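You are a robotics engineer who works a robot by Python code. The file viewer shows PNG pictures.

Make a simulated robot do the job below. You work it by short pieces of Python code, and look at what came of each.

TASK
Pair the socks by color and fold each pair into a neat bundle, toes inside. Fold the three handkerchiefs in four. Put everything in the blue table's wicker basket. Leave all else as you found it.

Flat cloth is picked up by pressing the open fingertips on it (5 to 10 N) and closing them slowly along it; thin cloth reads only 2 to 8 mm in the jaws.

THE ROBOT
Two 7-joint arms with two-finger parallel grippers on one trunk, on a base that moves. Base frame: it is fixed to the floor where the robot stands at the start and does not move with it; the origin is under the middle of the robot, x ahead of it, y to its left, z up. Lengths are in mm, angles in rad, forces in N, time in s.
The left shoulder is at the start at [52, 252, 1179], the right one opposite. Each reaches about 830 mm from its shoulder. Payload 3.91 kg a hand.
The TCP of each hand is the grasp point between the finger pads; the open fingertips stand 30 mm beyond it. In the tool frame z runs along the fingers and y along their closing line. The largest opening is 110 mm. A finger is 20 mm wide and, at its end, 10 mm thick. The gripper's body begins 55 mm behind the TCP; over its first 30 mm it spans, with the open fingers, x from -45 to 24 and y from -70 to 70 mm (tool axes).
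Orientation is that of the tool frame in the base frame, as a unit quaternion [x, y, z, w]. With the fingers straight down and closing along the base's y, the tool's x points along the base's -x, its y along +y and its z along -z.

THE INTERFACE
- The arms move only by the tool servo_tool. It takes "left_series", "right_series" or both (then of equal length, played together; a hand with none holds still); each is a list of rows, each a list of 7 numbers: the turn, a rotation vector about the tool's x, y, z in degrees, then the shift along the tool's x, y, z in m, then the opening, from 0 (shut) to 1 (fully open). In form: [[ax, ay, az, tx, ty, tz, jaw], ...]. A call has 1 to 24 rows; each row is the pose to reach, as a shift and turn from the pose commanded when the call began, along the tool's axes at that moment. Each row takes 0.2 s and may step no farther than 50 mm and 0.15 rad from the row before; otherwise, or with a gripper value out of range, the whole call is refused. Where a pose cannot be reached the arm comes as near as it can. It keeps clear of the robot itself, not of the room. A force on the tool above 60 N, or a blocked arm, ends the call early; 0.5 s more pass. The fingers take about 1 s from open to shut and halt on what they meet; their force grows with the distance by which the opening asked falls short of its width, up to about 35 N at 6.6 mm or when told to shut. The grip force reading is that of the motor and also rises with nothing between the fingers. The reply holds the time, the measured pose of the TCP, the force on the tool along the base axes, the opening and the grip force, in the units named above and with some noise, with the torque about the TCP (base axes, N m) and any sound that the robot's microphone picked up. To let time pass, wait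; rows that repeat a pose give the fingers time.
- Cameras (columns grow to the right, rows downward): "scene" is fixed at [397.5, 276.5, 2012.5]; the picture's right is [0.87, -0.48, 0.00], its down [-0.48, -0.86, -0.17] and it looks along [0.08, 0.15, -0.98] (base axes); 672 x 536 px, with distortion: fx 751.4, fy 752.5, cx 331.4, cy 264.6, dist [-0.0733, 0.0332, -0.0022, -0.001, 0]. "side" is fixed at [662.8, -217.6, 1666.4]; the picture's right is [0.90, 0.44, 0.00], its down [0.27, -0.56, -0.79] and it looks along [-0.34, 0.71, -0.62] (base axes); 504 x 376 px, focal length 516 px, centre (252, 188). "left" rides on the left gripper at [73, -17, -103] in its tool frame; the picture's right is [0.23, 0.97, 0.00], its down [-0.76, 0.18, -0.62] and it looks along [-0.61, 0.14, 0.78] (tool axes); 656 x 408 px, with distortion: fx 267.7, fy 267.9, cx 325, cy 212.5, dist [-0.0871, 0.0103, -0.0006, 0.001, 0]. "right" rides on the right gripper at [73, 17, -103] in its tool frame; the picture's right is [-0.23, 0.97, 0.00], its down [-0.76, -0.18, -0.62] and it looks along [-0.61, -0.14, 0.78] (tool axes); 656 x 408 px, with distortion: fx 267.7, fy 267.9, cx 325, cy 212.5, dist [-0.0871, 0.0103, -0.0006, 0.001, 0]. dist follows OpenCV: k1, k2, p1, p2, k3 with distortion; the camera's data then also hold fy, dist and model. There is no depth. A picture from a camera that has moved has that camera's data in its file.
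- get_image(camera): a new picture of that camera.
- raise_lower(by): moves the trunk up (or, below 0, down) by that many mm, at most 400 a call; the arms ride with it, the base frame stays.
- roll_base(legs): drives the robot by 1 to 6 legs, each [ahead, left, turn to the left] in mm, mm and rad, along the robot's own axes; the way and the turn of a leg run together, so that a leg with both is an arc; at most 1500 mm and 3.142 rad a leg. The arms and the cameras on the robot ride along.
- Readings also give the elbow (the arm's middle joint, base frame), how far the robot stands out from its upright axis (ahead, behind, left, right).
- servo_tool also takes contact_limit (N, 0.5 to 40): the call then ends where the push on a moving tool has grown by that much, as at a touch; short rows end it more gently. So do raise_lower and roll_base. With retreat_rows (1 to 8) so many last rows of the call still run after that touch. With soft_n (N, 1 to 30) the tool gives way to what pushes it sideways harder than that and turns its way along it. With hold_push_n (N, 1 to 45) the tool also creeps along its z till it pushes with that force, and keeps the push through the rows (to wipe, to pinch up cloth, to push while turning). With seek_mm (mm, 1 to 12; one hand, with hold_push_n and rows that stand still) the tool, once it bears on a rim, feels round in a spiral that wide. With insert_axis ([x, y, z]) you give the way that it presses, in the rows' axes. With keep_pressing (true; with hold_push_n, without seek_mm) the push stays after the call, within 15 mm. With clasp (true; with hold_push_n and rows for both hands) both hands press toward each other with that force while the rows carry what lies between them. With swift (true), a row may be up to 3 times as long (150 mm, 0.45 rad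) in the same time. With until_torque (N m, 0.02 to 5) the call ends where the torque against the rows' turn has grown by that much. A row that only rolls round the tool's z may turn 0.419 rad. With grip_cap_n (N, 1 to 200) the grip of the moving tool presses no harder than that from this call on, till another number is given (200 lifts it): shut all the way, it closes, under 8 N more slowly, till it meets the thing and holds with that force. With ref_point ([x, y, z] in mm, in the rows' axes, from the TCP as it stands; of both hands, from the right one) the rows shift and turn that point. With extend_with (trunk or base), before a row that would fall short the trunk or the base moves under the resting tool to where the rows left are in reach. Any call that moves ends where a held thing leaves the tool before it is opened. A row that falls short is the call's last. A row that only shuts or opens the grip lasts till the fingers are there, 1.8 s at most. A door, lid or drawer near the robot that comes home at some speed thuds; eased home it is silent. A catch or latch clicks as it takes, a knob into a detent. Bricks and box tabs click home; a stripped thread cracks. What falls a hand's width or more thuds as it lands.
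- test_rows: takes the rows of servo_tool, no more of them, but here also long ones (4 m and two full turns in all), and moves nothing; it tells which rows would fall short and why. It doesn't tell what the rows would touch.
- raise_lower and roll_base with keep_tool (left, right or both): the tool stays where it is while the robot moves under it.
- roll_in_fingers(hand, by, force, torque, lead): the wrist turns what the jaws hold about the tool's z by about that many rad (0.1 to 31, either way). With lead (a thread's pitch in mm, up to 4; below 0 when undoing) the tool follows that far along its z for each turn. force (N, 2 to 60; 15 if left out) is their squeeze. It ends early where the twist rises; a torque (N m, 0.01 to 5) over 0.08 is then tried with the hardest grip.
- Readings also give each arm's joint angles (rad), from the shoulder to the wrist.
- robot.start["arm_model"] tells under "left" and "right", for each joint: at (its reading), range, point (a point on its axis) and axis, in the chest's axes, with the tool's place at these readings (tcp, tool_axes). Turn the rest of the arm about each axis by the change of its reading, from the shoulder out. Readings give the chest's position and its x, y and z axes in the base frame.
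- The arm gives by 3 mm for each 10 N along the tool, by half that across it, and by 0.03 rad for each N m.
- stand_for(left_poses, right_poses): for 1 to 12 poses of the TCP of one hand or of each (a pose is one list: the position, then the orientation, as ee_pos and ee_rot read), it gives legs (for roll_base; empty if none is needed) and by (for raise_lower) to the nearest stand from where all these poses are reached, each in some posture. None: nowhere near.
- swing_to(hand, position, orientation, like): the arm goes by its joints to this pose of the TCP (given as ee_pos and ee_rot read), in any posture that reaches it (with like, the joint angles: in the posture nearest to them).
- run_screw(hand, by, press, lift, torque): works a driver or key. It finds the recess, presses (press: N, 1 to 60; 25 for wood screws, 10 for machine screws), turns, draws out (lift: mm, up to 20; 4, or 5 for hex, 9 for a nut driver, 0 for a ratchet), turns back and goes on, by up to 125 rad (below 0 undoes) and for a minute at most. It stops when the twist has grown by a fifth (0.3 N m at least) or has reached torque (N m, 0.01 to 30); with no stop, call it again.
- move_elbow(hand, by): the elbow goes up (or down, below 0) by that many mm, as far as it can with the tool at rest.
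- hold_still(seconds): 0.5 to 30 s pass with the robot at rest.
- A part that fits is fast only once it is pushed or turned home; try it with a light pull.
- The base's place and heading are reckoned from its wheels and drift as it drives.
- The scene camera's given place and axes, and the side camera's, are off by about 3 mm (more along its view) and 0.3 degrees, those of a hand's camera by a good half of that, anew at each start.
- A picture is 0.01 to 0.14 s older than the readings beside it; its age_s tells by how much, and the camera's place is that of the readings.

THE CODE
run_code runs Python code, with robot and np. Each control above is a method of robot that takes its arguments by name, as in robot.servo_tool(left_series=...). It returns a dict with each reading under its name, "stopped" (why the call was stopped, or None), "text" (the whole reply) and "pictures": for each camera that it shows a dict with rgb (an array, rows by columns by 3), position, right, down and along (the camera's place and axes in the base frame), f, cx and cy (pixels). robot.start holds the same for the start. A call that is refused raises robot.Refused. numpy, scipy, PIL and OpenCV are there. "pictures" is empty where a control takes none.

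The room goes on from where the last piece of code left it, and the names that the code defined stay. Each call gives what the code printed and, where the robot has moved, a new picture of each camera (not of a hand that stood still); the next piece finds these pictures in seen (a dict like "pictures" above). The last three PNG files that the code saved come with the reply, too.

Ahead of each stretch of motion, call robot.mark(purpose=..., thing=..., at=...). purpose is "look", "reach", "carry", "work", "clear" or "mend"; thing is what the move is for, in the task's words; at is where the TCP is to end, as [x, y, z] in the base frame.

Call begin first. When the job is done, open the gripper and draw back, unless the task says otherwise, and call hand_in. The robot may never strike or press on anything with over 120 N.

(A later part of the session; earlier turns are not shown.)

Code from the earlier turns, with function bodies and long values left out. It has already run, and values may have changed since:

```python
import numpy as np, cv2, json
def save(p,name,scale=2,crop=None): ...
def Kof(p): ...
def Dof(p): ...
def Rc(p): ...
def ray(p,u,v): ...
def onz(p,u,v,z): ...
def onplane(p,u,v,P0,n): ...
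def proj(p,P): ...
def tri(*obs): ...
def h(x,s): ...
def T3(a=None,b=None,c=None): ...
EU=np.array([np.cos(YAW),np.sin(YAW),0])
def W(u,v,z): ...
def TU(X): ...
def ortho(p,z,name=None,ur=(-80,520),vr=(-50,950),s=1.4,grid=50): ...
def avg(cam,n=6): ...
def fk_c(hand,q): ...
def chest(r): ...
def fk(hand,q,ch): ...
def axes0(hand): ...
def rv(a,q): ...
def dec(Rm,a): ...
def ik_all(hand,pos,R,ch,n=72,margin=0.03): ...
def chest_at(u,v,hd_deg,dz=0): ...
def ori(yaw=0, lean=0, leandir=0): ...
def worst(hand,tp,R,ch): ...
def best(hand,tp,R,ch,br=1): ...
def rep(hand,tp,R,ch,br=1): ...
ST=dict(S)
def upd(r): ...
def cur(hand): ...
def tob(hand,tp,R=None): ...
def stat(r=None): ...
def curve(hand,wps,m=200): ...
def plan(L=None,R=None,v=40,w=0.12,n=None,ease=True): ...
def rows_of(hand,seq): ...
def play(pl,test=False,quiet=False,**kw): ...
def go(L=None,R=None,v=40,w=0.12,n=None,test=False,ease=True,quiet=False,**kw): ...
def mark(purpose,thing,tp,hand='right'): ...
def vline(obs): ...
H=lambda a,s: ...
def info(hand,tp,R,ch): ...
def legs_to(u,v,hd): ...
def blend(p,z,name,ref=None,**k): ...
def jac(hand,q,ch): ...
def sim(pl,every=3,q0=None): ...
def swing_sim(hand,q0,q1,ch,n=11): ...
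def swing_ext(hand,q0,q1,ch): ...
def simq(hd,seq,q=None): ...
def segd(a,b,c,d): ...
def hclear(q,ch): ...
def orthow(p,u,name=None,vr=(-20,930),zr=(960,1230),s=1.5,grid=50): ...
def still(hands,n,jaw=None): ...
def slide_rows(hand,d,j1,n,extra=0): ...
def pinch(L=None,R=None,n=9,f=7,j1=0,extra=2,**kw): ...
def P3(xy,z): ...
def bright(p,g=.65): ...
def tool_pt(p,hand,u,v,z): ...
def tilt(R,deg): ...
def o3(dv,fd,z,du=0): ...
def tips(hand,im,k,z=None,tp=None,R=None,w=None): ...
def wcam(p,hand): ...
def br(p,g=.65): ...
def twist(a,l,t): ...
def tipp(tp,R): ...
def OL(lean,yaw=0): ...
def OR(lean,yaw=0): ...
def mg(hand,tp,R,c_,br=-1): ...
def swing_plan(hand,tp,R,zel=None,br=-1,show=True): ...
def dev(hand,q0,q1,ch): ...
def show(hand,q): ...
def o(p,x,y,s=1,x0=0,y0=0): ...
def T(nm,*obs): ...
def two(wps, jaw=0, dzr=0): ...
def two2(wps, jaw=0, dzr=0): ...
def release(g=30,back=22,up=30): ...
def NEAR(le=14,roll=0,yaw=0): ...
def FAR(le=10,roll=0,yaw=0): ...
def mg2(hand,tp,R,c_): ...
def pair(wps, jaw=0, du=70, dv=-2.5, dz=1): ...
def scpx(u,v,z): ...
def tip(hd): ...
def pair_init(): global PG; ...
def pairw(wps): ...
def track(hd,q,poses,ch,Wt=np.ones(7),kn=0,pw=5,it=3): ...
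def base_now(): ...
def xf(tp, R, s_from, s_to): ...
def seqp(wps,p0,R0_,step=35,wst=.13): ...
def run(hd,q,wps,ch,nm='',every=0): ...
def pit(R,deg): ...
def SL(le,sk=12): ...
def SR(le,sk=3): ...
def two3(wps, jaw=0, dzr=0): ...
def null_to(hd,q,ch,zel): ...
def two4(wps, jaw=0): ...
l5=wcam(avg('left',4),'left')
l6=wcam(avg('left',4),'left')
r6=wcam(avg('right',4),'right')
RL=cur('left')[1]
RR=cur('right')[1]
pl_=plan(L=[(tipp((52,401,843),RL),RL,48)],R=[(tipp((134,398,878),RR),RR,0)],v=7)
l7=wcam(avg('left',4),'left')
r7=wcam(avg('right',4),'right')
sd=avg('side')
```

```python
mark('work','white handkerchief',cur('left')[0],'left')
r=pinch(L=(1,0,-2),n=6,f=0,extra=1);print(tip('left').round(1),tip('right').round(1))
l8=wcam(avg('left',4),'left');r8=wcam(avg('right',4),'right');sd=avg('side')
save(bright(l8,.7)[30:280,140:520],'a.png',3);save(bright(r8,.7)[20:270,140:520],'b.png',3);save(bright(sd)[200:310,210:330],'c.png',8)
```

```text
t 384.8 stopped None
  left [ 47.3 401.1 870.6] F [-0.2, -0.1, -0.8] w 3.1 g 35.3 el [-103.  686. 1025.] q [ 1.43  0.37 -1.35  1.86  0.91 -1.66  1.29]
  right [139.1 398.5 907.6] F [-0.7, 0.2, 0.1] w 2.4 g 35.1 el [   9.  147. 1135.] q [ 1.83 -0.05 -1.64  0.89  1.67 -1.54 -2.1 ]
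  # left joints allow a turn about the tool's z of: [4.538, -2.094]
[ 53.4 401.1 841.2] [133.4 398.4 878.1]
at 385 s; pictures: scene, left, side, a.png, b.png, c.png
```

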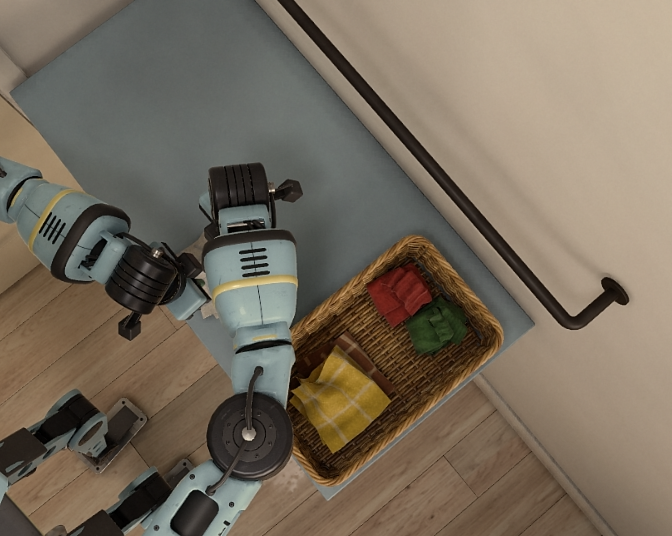

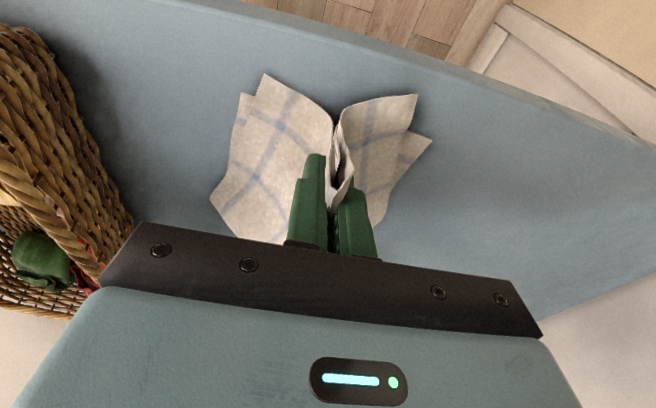

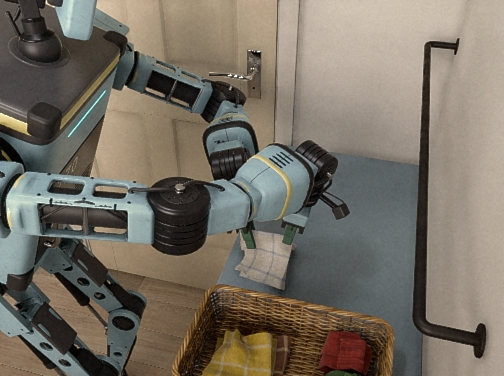

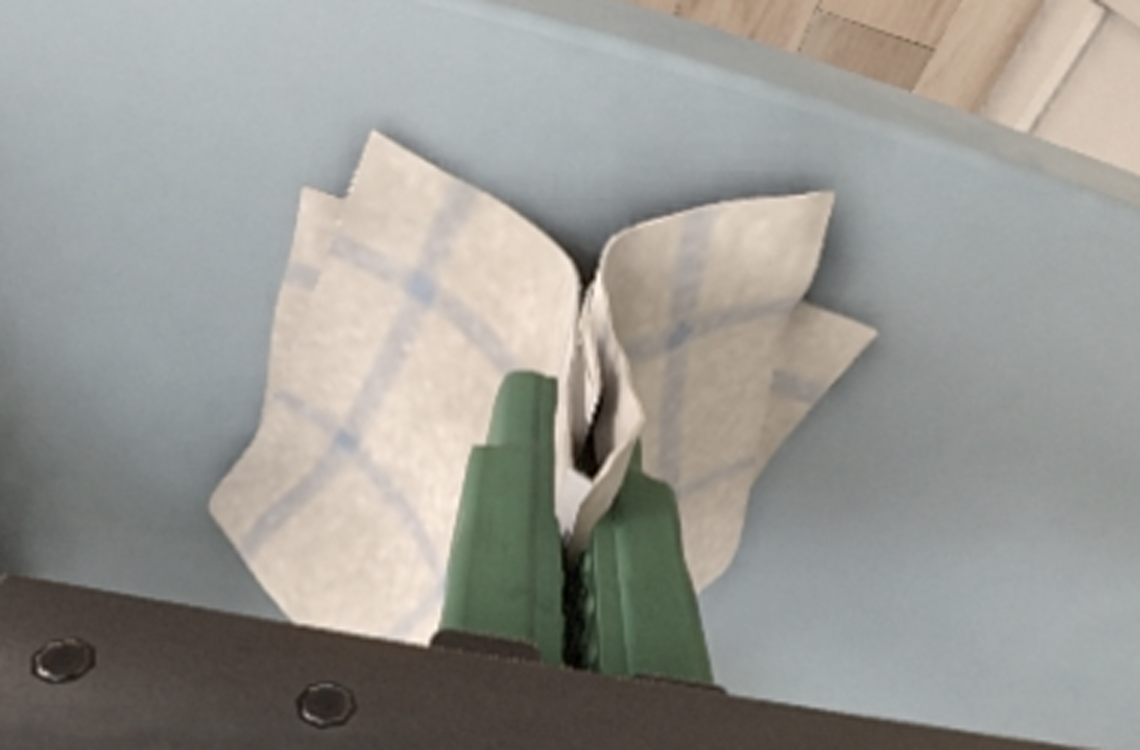

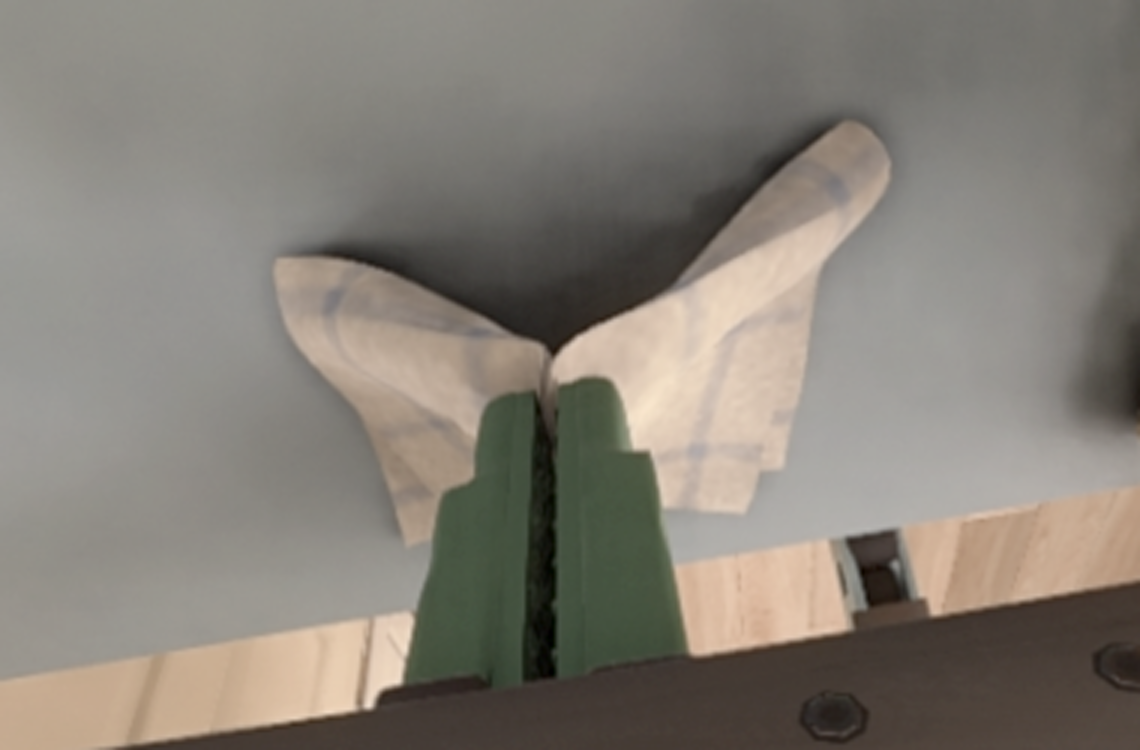

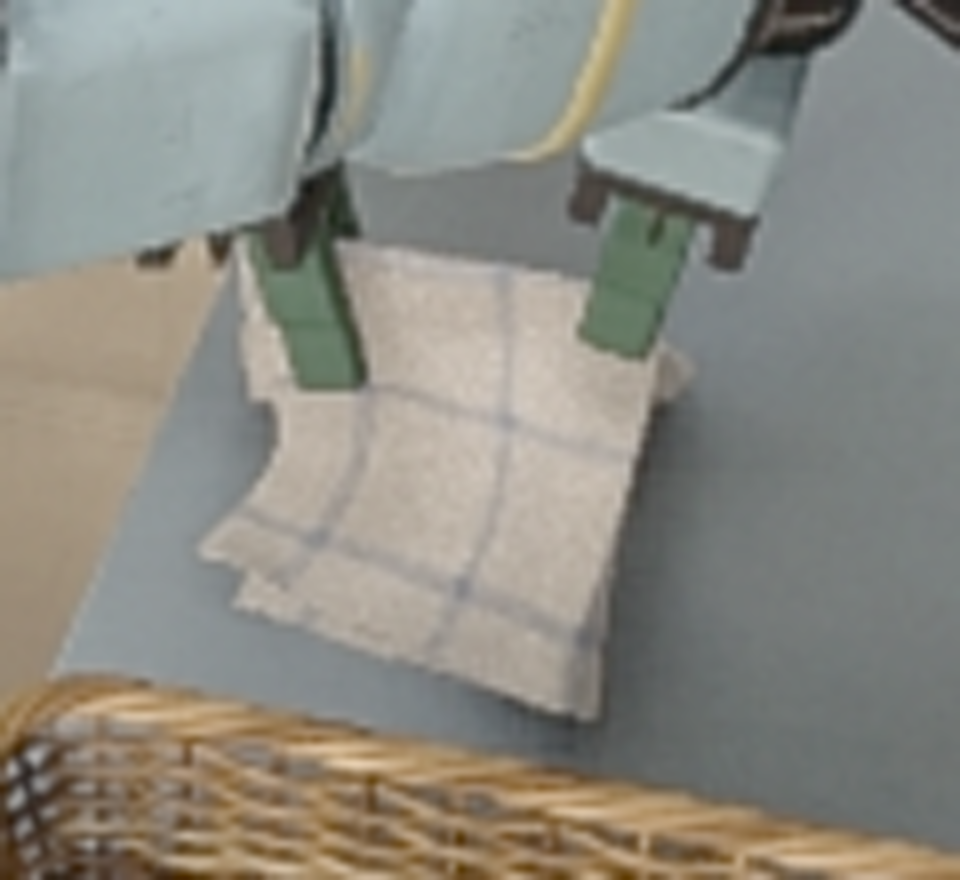

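```python
print({nm:TU(onz(*o(l8,x,y,3,140,30),803)).round()[:2].tolist() for nm,(x,y) in dict(inR=(302,187),inL=(877,332),outR=(372,130),outL=(832,192),tubeR=(209,508)).items()})
pair_init();print({h_:PG[h_][0].round(1) for h_ in PG})
PG0=dict(PG)
def setdz(dz):
    global PG
    PG={'left':(np.array([PG0['left'][0][0],0,-dz/2]),PG0['left'][1]),'right':(np.array([PG0['right'][0][0]+1.5,0,dz/2]),PG0['right'][1])}
setdz(26)
Bn=base_now();ch=chest(ST)
lift=pairw([(94,400,895,0,5,0,0),(94,396,924,0,22,0,0)])
qs={hd:run(hd,ST[hd+'_joint angles'],[(p,R) for p,R,j in lift[K]],ch,'lift') for hd,K in(('left','L'),('right','R'))}
lay=pairw([(140,165,908,0,28,0,0),(142,130,886,0,34,0,0),(142,106,862,0,36,0,0)]);rel=pairw([(142,80,868,0,36,30,0),(142,62,890,0,32,34,0),(142,60,930,0,20,34,10)])
for S in[(-360,160,2),(-355,125,1),(-350,100,0),(-350,125,-4)]:
    c=chest_at(*S);print(S,'mid after drive',xf((94,396,924),np.eye(3),Bn,S)[0].round())
    for hd,K in(('left','L'),('right','R')):
        q=run(hd,qs[hd],[(p,R) for p,R,j in lay[K]],c,'lay');run(hd,q,[(p,R) for p,R,j in rel[K]],c,'rel')
```

```text
{'inR': [42.0, 344.0], 'inL': [42.0, 470.0], 'outR': [28.0, 357.0], 'outL': [15.0, 445.0], 'tubeR': [149.0, 318.0]}
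mid [ 93.4 399.8 859.7] yaw -1.9 dist 88.2
{'left': array([-40. ,  -0. , -18.5]), 'right': array([40. , -0. , 18.5])}
lift left err 7 q [ 1.65  0.15 -1.45  1.75  1.   -2.01  1.38] el [ -57.  618. 1082.] vmax 678.0 zmin 1035.0 hc 177 J6min -2.01 J4 1.75 1.87
lift right err 0 q [ 1.81  0.25 -1.46  1.27  1.75 -1.35 -2.13] el [  20.   46. 1134.] vmax 133.0 zmin 1134.0 hc  J6min -1.53 J4 0.97 1.27
(-360, 160, 2) mid after drive [130. 208. 924.]
lay left err 7 q [ 1.66 -0.37 -1.72  1.01  1.01 -1.97  1.33] el [ -28.  276. 1085.] vmax 409.0 zmin 1085.0 hc 453 J6min -2.01 J4 1.01 1.62
rel left err 43 q [ 1.73 -0.32 -1.5   1.18  1.06 -1.94  1.42] el [ -14.  290. 1113.] vmax 290.0 zmin 1087.0 hc 484 J6min -1.96 J4 0.87 1.18
lay right err 0 q [ 1.59  0.53 -1.36  1.31  1.86 -1.25 -2.59] el [ -11. -224. 1076.] vmax -153.0 zmin 1076.0 hc  J6min -1.33 J4 1.29 1.32
rel right err 0 q [ 1.81  0.54 -1.42  1.36  1.8  -1.49 -2.4 ] el [   3. -225. 1138.] vmax -225.0 zmin 1078.0 hc  J6min -1.49 J4 1.32 1.37
(-355, 125, 1) mid after drive [136. 165. 924.]
lay left err 9 q [ 1.68 -0.22 -1.73  1.23  1.06 -1.99  1.43] el [-1.000e+00  2.820e+02  1.087e+03] vmax 389.0 zmin 1084.0 hc 476 J6min -2.01 J4 1.23 1.69
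rel left err 0 q [ 1.75 -0.18 -1.53  1.37  1.12 -1.95  1.5 ] el [   9.  294. 1114.] vmax 294.0 zmin 1089.0 hc 514 J6min -1.99 J4 1.12 1.37
lay right err 0 q [ 1.6   0.44 -1.37  1.28  1.84 -1.23 -2.54] el [-1.000e+00 -2.350e+02  1.074e+03] vmax -176.0 zmin 1074.0 hc  J6min -1.33 J4 1.23 1.28
rel right err 0 q [ 1.82  0.44 -1.44  1.33  1.79 -1.47 -2.35] el [  14. -236. 1138.] vmax -236.0 zmin 1076.0 hc  J6min -1.47 J4 1.3 1.35
(-350, 100, 0) mid after drive [142. 131. 924.]
lay left err 11 q [ 1.7  -0.12 -1.75  1.37  1.09 -2.    1.49] el [  16.  284. 1089.] vmax 375.0 zmin 1084.0 hc 494 J6min -2.01 J4 1.37 1.74
rel left err 0 q [ 1.76 -0.08 -1.54  1.51  1.15 -1.95  1.55] el [  25.  296. 1115.] vmax 296.0 zmin 1090.0 hc 535 J6min -2.0 J4 1.28 1.51
lay right err 0 q [ 1.6   0.36 -1.38  1.25  1.82 -1.21 -2.51] el [   5. -242. 1073.] vmax -180.0 zmin 1073.0 hc  J6min -1.33 J4 1.17 1.25
rel right err 0 q [ 1.82  0.36 -1.44  1.3   1.78 -1.46 -2.32] el [  21. -243. 1138.] vmax -243.0 zmin 1074.0 hc  J6min -1.46 J4 1.27 1.33
(-350, 125, -4) mid after drive [143. 122. 924.]
lay left err 13 q [ 1.71 -0.11 -1.75  1.35  1.13 -2.    1.54] el [  30.  285. 1092.] vmax 376.0 zmin 1083.0 hc 490 J6min -2.01 J4 1.35 1.74
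rel left err 0 q [ 1.78 -0.07 -1.55  1.49  1.19 -1.95  1.61] el [  39.  297. 1120.] vmax 297.0 zmin 1093.0 hc 514 J6min -2.0 J4 1.25 1.49
lay right err 0 q [ 1.61  0.3  -1.38  1.17  1.83 -1.26 -2.59] el [ -13. -222. 1074.] vmax -164.0 zmin 1074.0 hc  J6min -1.34 J4 1.11 1.2
rel right err 0 q [ 1.83  0.31 -1.45  1.22  1.79 -1.49 -2.4 ] el [   2. -224. 1139.] vmax -224.0 zmin 1075.0 hc  J6min -1.49 J4 1.19 1.25
at 385 s; pictures: none, as the robot has not moved
```

```python
setdz(25)
pl_=plan(**pairw([(94,400,895,-1,5,0,0),(94,396,926,0,18,0,0)]),v=16,w=.09);play(pl_,test=True)
mark('work','white handkerchief',pl_['right'][-1][0],'right')
r=play(pl_);print(tip('left').round(1),tip('right').round(1))
l9=wcam(avg('left',4),'left');r9=wcam(avg('right',4),'right');sd=avg('side')
save(bright(l9,.7)[20:270,140:520],'a.png',3);save(bright(r9,.7)[20:270,140:520],'b.png',3);save(bright(sd)[190:310,210:330],'c.png',8)
```

```text
7 rows: every row is in reach
t 386.8 stopped None
  left [ 48.  390.6 942.1] F [0.6, 0.1, -0.6] w 3.1 g 35.5 el [ -52.  633. 1108.] q [ 1.74  0.19 -1.52  1.78  1.11 -1.92  1.44]
  right [142.  383.8 966. ] F [-0.6, 0.2, -0.1] w 2.4 g 35.0 el [  22.   68. 1147.] q [ 1.86  0.19 -1.51  1.19  1.78 -1.4  -2.14]
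  # left joints allow a turn about the tool's z of: [4.538, -1.571]
  # right joints allow a turn about the tool's z of: [5.585, -0.873]
[ 54.1 400.  914.3] [136.2 392.5 937.9]
at 387 s; pictures: scene, right, left, side, a.png, b.png, c.png
```

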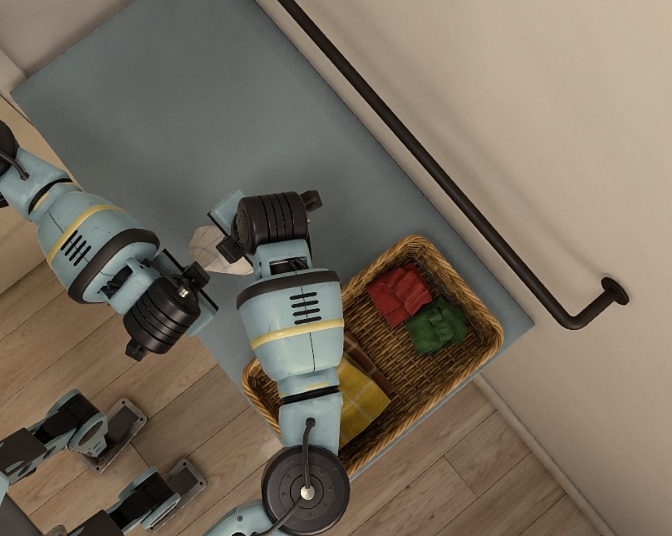

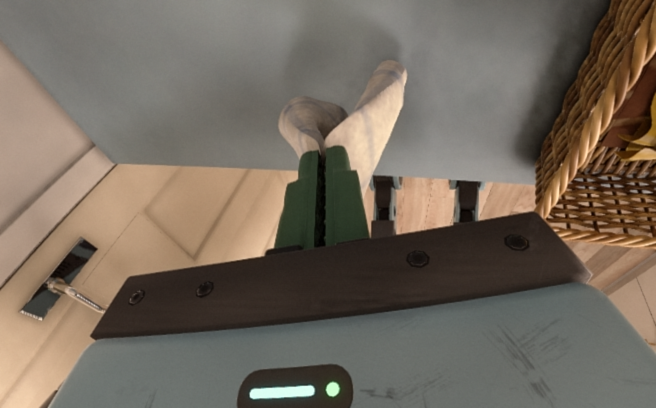

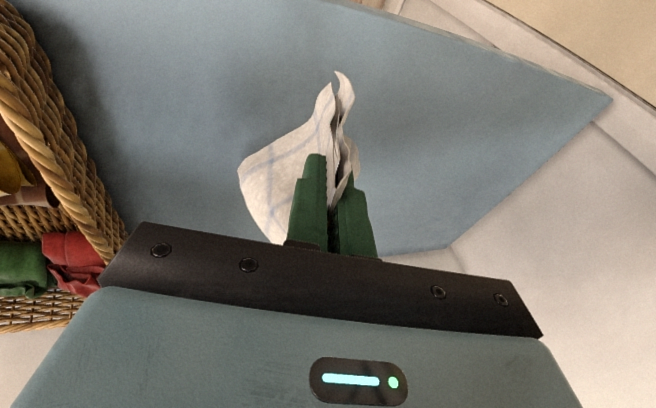

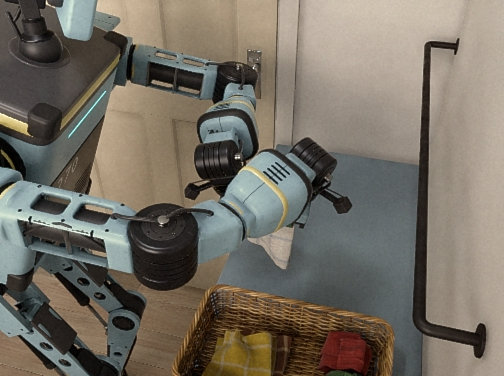

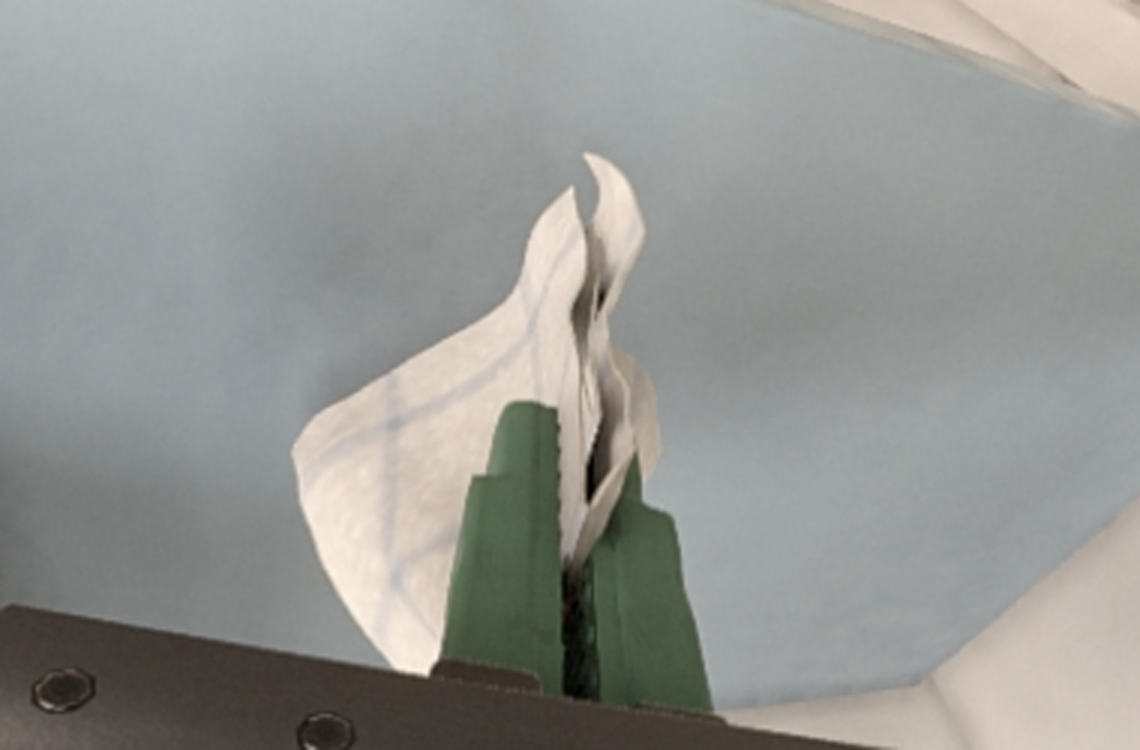

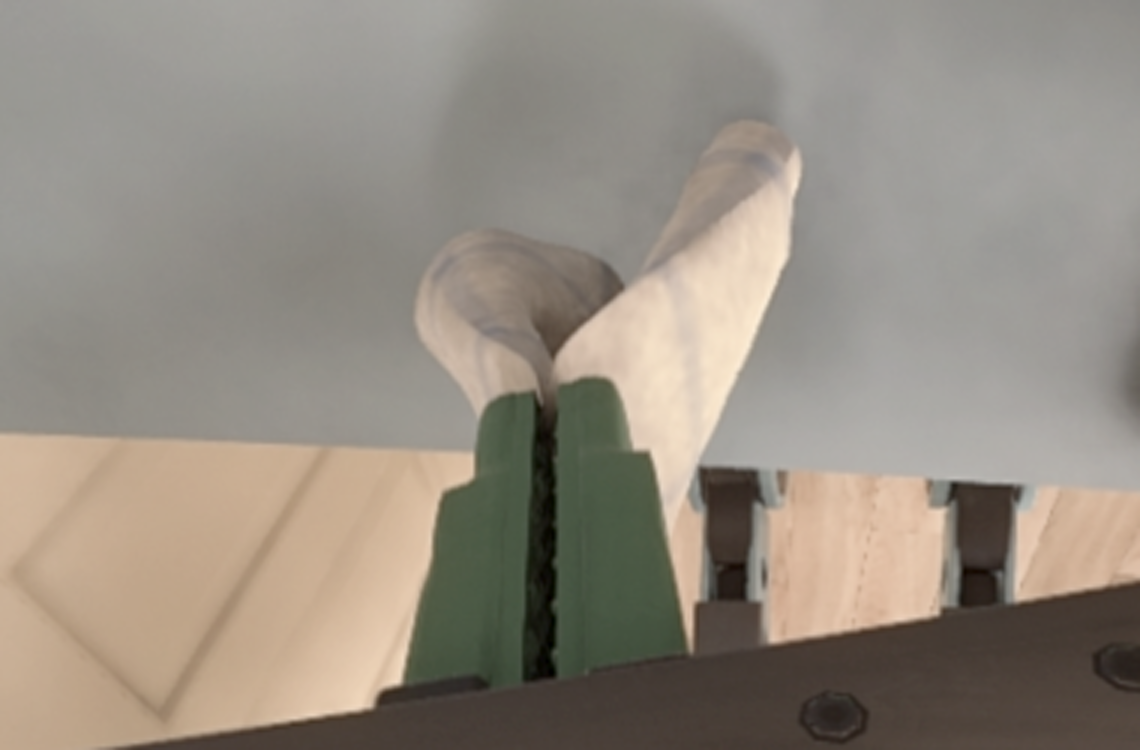

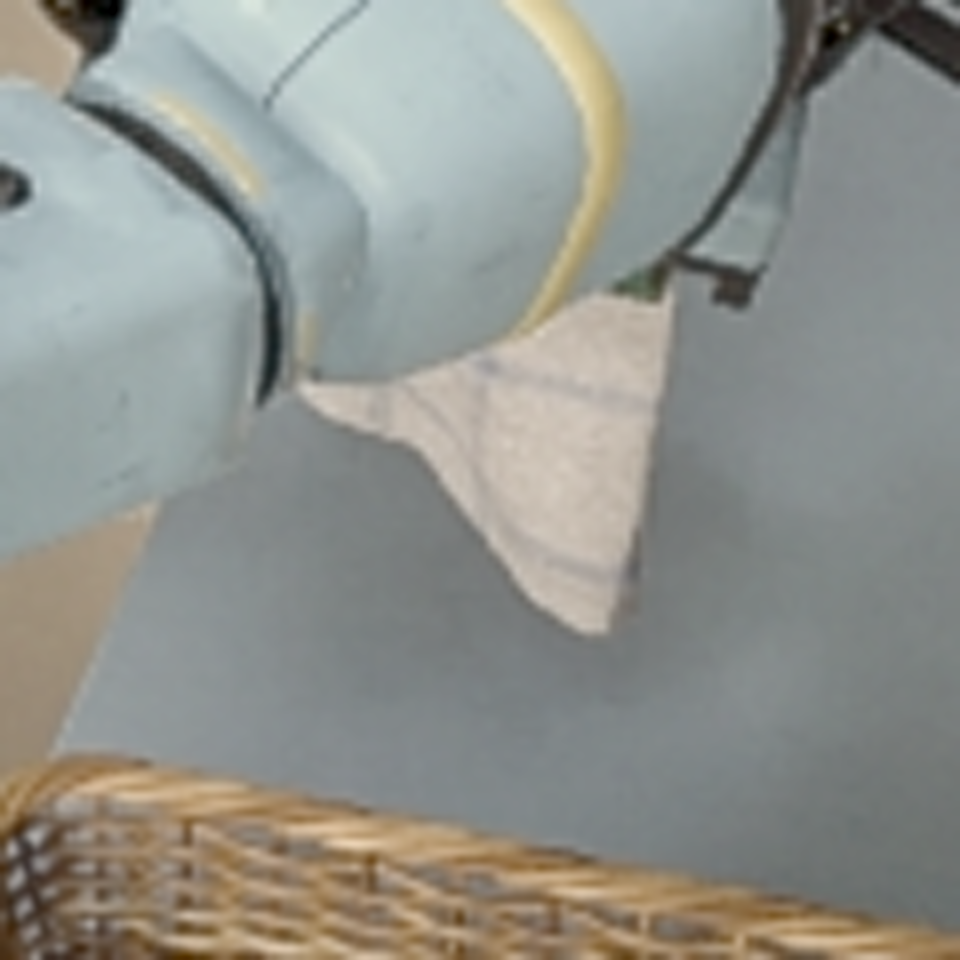

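```python
T('tubeR',o(l9,293,452,3,140,20),o(sd,605,632,8,210,190));T('tubeR2',o(r9,770,128,3,140,20),o(sd,605,632,8,210,190))
T('outR',o(l9,571,186,3,140,20),o(sd,298,382,8,210,190))
sc=avg('scene');save(bright(sc)[190:330,160:300],'a.png',7)
for z in(830,840,850):print(z,'tubeL end',TU(onz(*o(r9,600,265,3,140,20),z)).round(),'outL',TU(onz(*o(l9,584,153,3,140,20),z)).round())
```

```text
tubeR [143.6 360.9 825.7] [0.1, 0.1]
tubeR2 [144.5 364.1 821.3] [1.7, 1.7]
outR [ 39.6 418.7 840.7] [0.3, 0.3]
830 tubeL end [112. 412. 830.] outL [ 36. 424. 830.]
840 tubeL end [118. 409. 840.] outL [ 32. 420. 840.]
850 tubeL end [123. 406. 850.] outL [ 28. 416. 850.]
at 387 s; pictures: a.png
```

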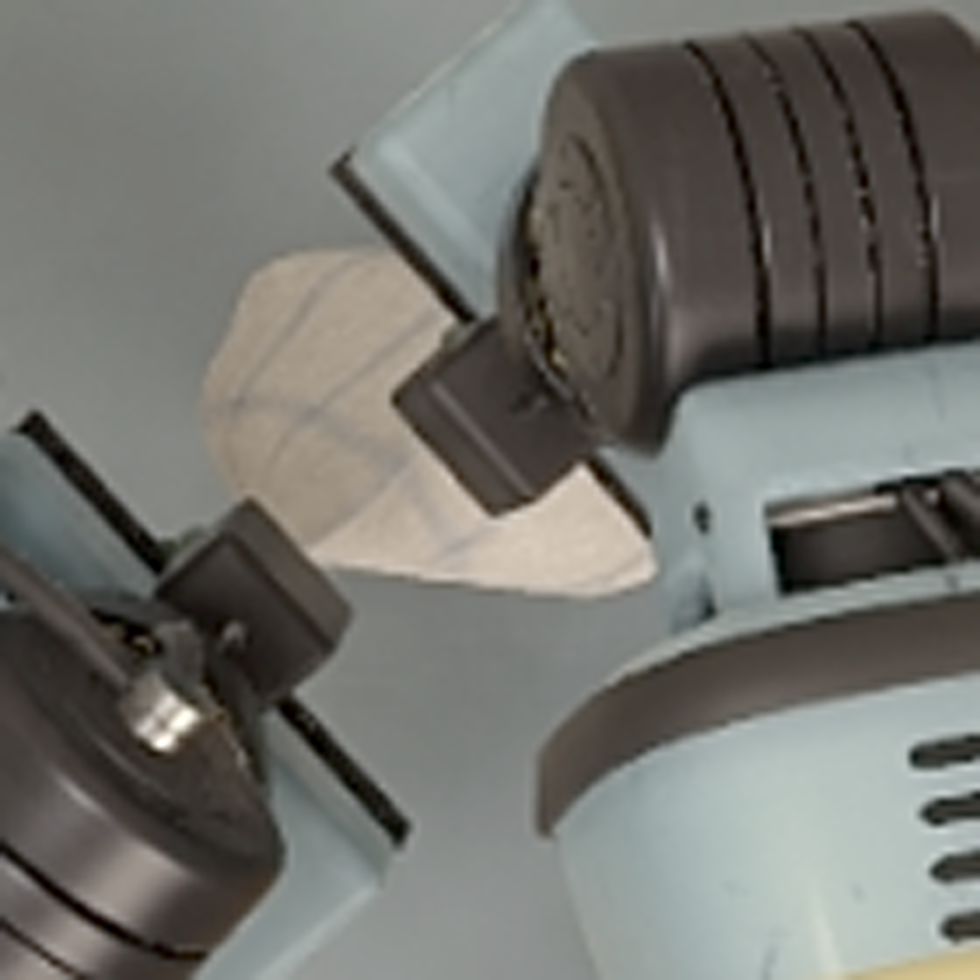

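```python
Bn=base_now();S4=(-358,148,1.5)
print('mid after',xf((94,396,926),np.eye(3),Bn,S4)[0].round())
mark('carry','white handkerchief',tipp((183,92,872),FAR(11,36)),'right')
r=upd(robot.roll_base(legs=[twist(*legs_to(*S4))]));stat(r);print(base_now(),tip('left').round(1),tip('right').round(1))
l9=wcam(avg('left',4),'left');r9=wcam(avg('right',4),'right');sd=avg('side')
save(bright(l9,.7)[20:270,140:560],'a.png',3);save(bright(r9,.7)[20:270,100:520],'b.png',3)
```

```text
mid after [133. 192. 926.]
t 388.9 stopped None
  left [ 91.5 192.7 941.8] F [0.1, -0.2, -0.6] w 3.1 g 34.6 el [  14.  444. 1108.] q [ 1.74  0.19 -1.52  1.78  1.11 -1.92  1.44]
  right [184.9 176.3 965.7] F [-0.5, 0.2, 0.3] w 2.4 g 34.8 el [  36. -126. 1147.] q [ 1.86  0.19 -1.51  1.19  1.78 -1.4  -2.14]
(np.float64(-353.9520097268412), np.float64(146.49476035111323), np.float64(1.774817918234205)) [ 98.4 201.6 914. ] [179.8 185.6 937.6]
at 389 s; pictures: scene, right, left, side, a.png, b.png
```

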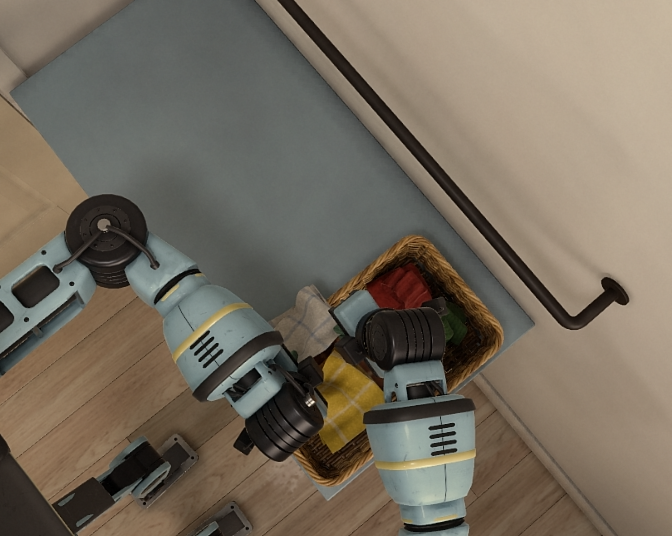

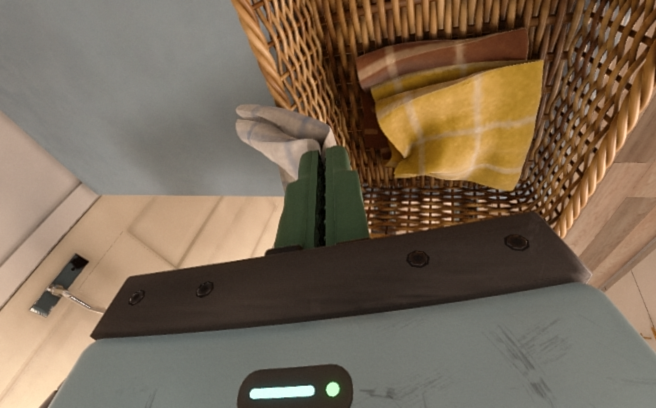

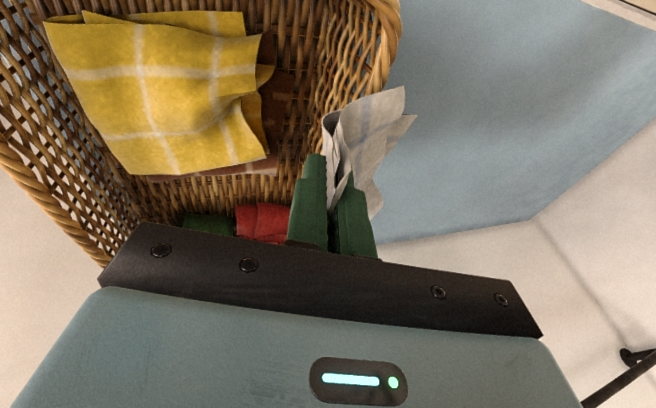

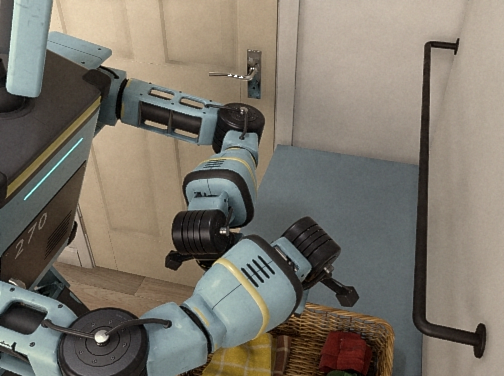

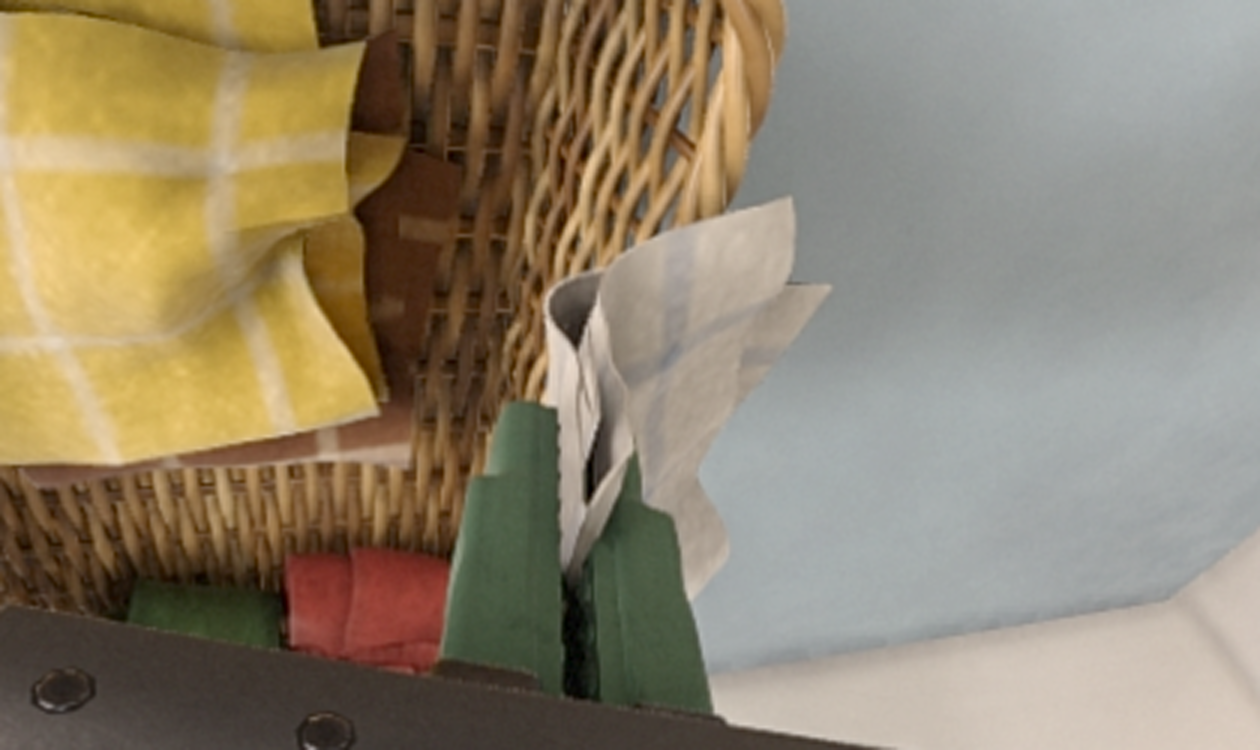

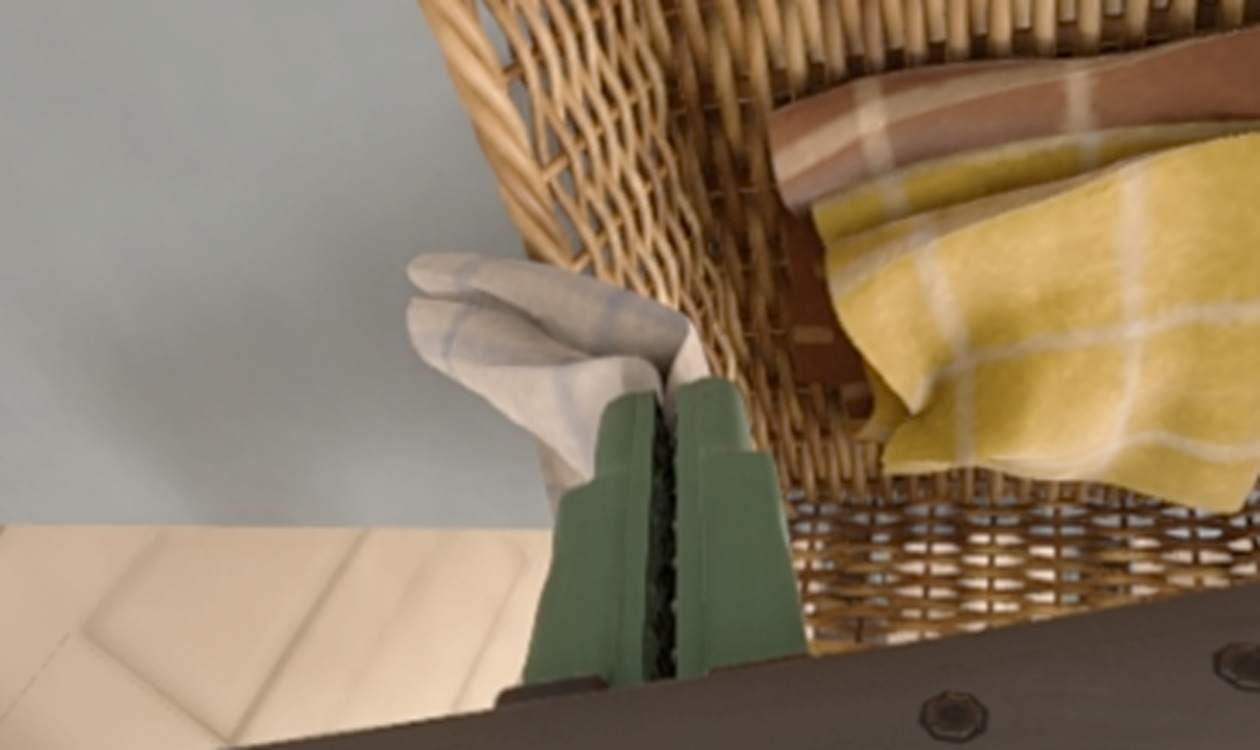

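```python
pl_=plan(**pairw([(140,160,905,-4,26,0,0),(141,128,881,-3,32,0,0),(141,101,863,-3,34,0,0)]),v=15,w=.08)
tr=robot.test_rows(**{hd+'_series':rows_of(hd,s) for hd,s in pl_.items()})['text'];print(tr)
for hd in('left','right'): run(hd,ST[hd+'_joint angles'],[(p,R) for p,R,j in pl_[hd]],chest(ST))
for hd in('left','right'):
    p,R,j=pl_[hd][-1];print(hd,'tip',TU(W(*p)+30*R[:,2]).round(),'body corners',[TU(W(*p)+R@np.array([x,y,-55])).round().tolist() for x in(-45,24) for y in(-70,70)])
```

```text
every row is in reach
 left err 0 q [ 1.67 -0.28 -1.72  1.18  1.03 -1.96  1.38] el [  -9.  288. 1088.] vmax 438.0 zmin 1088.0 hc 435 J6min -1.98 J4 1.18 1.77
 right err 0 q [ 1.62  0.54 -1.41  1.37  1.84 -1.2  -2.48] el [  -6. -240. 1084.] vmax -135.0 zmin 1084.0 hc  J6min -1.38 J4 1.22 1.37
left tip [101. 110. 853.] body corners [[126.0, 0.0, 891.0], [124.0, 117.0, 969.0], [59.0, 9.0, 877.0], [57.0, 125.0, 955.0]]
right tip [182.  92. 873.] body corners [[151.0, 99.0, 988.0], [152.0, -17.0, 910.0], [219.0, 105.0, 979.0], [220.0, -11.0, 901.0]]
at 389 s; pictures: scene, side
```

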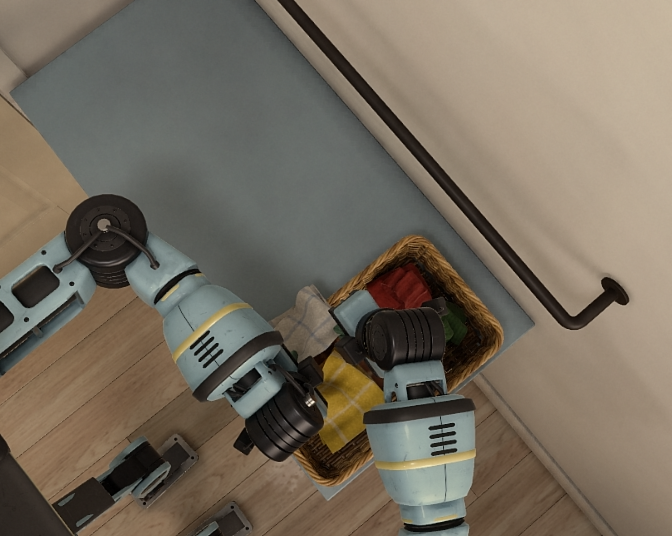

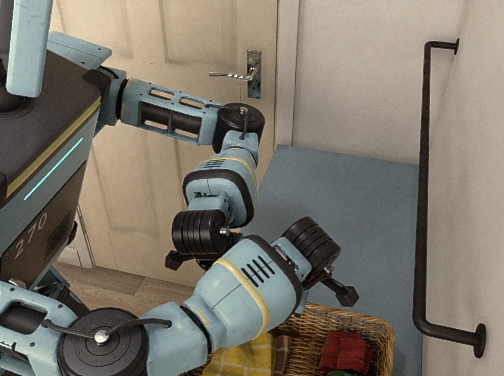

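```python
pl_=plan(**pairw([(140,160,906,-4,24,0,0),(141,128,883,-4,29,0,0),(141,101,865,-4,30,0,0)]),v=14,w=.08)
mark('carry','white handkerchief',pl_['right'][-1][0],'right')
r=play(pl_);print(tip('left').round(1),tip('right').round(1))
l9=wcam(avg('left',4),'left');r9=wcam(avg('right',4),'right');sc=avg('scene')
save(bright(l9,.7)[20:290,180:600],'a.png',3);save(bright(r9,.7)[20:290,60:480],'b.png',3);ortho(br(sc,.7),850,'c.png',ur=(20,280),vr=(20,280),s=3.5,grid=20)
```

```text
t 392.2 stopped None
  left [ 94.   97.2 879.5] F [-0.2, -0.3, -0.2] w 3.1 g 35.3 el [   3.  298. 1126.] q [ 1.82 -0.26 -1.86  1.25  1.24 -1.79  1.46]
  right [186.7  77.9 902.9] F [-0.1, 0.8, -0.1] w 2.4 g 34.6 el [ 1.000e+00 -2.280e+02  1.092e+03] q [ 1.66  0.5  -1.43  1.35  1.79 -1.24 -2.41]
  # left joints allow a turn about the tool's z of: [2.094, -1.571]
  # right joints allow a turn about the tool's z of: [5.934, -0.524]
[101.1 111.7 854.2] [182.   92.6 877.2]
at 392 s; pictures: scene, right, left, side, a.png, b.png, c.png
```

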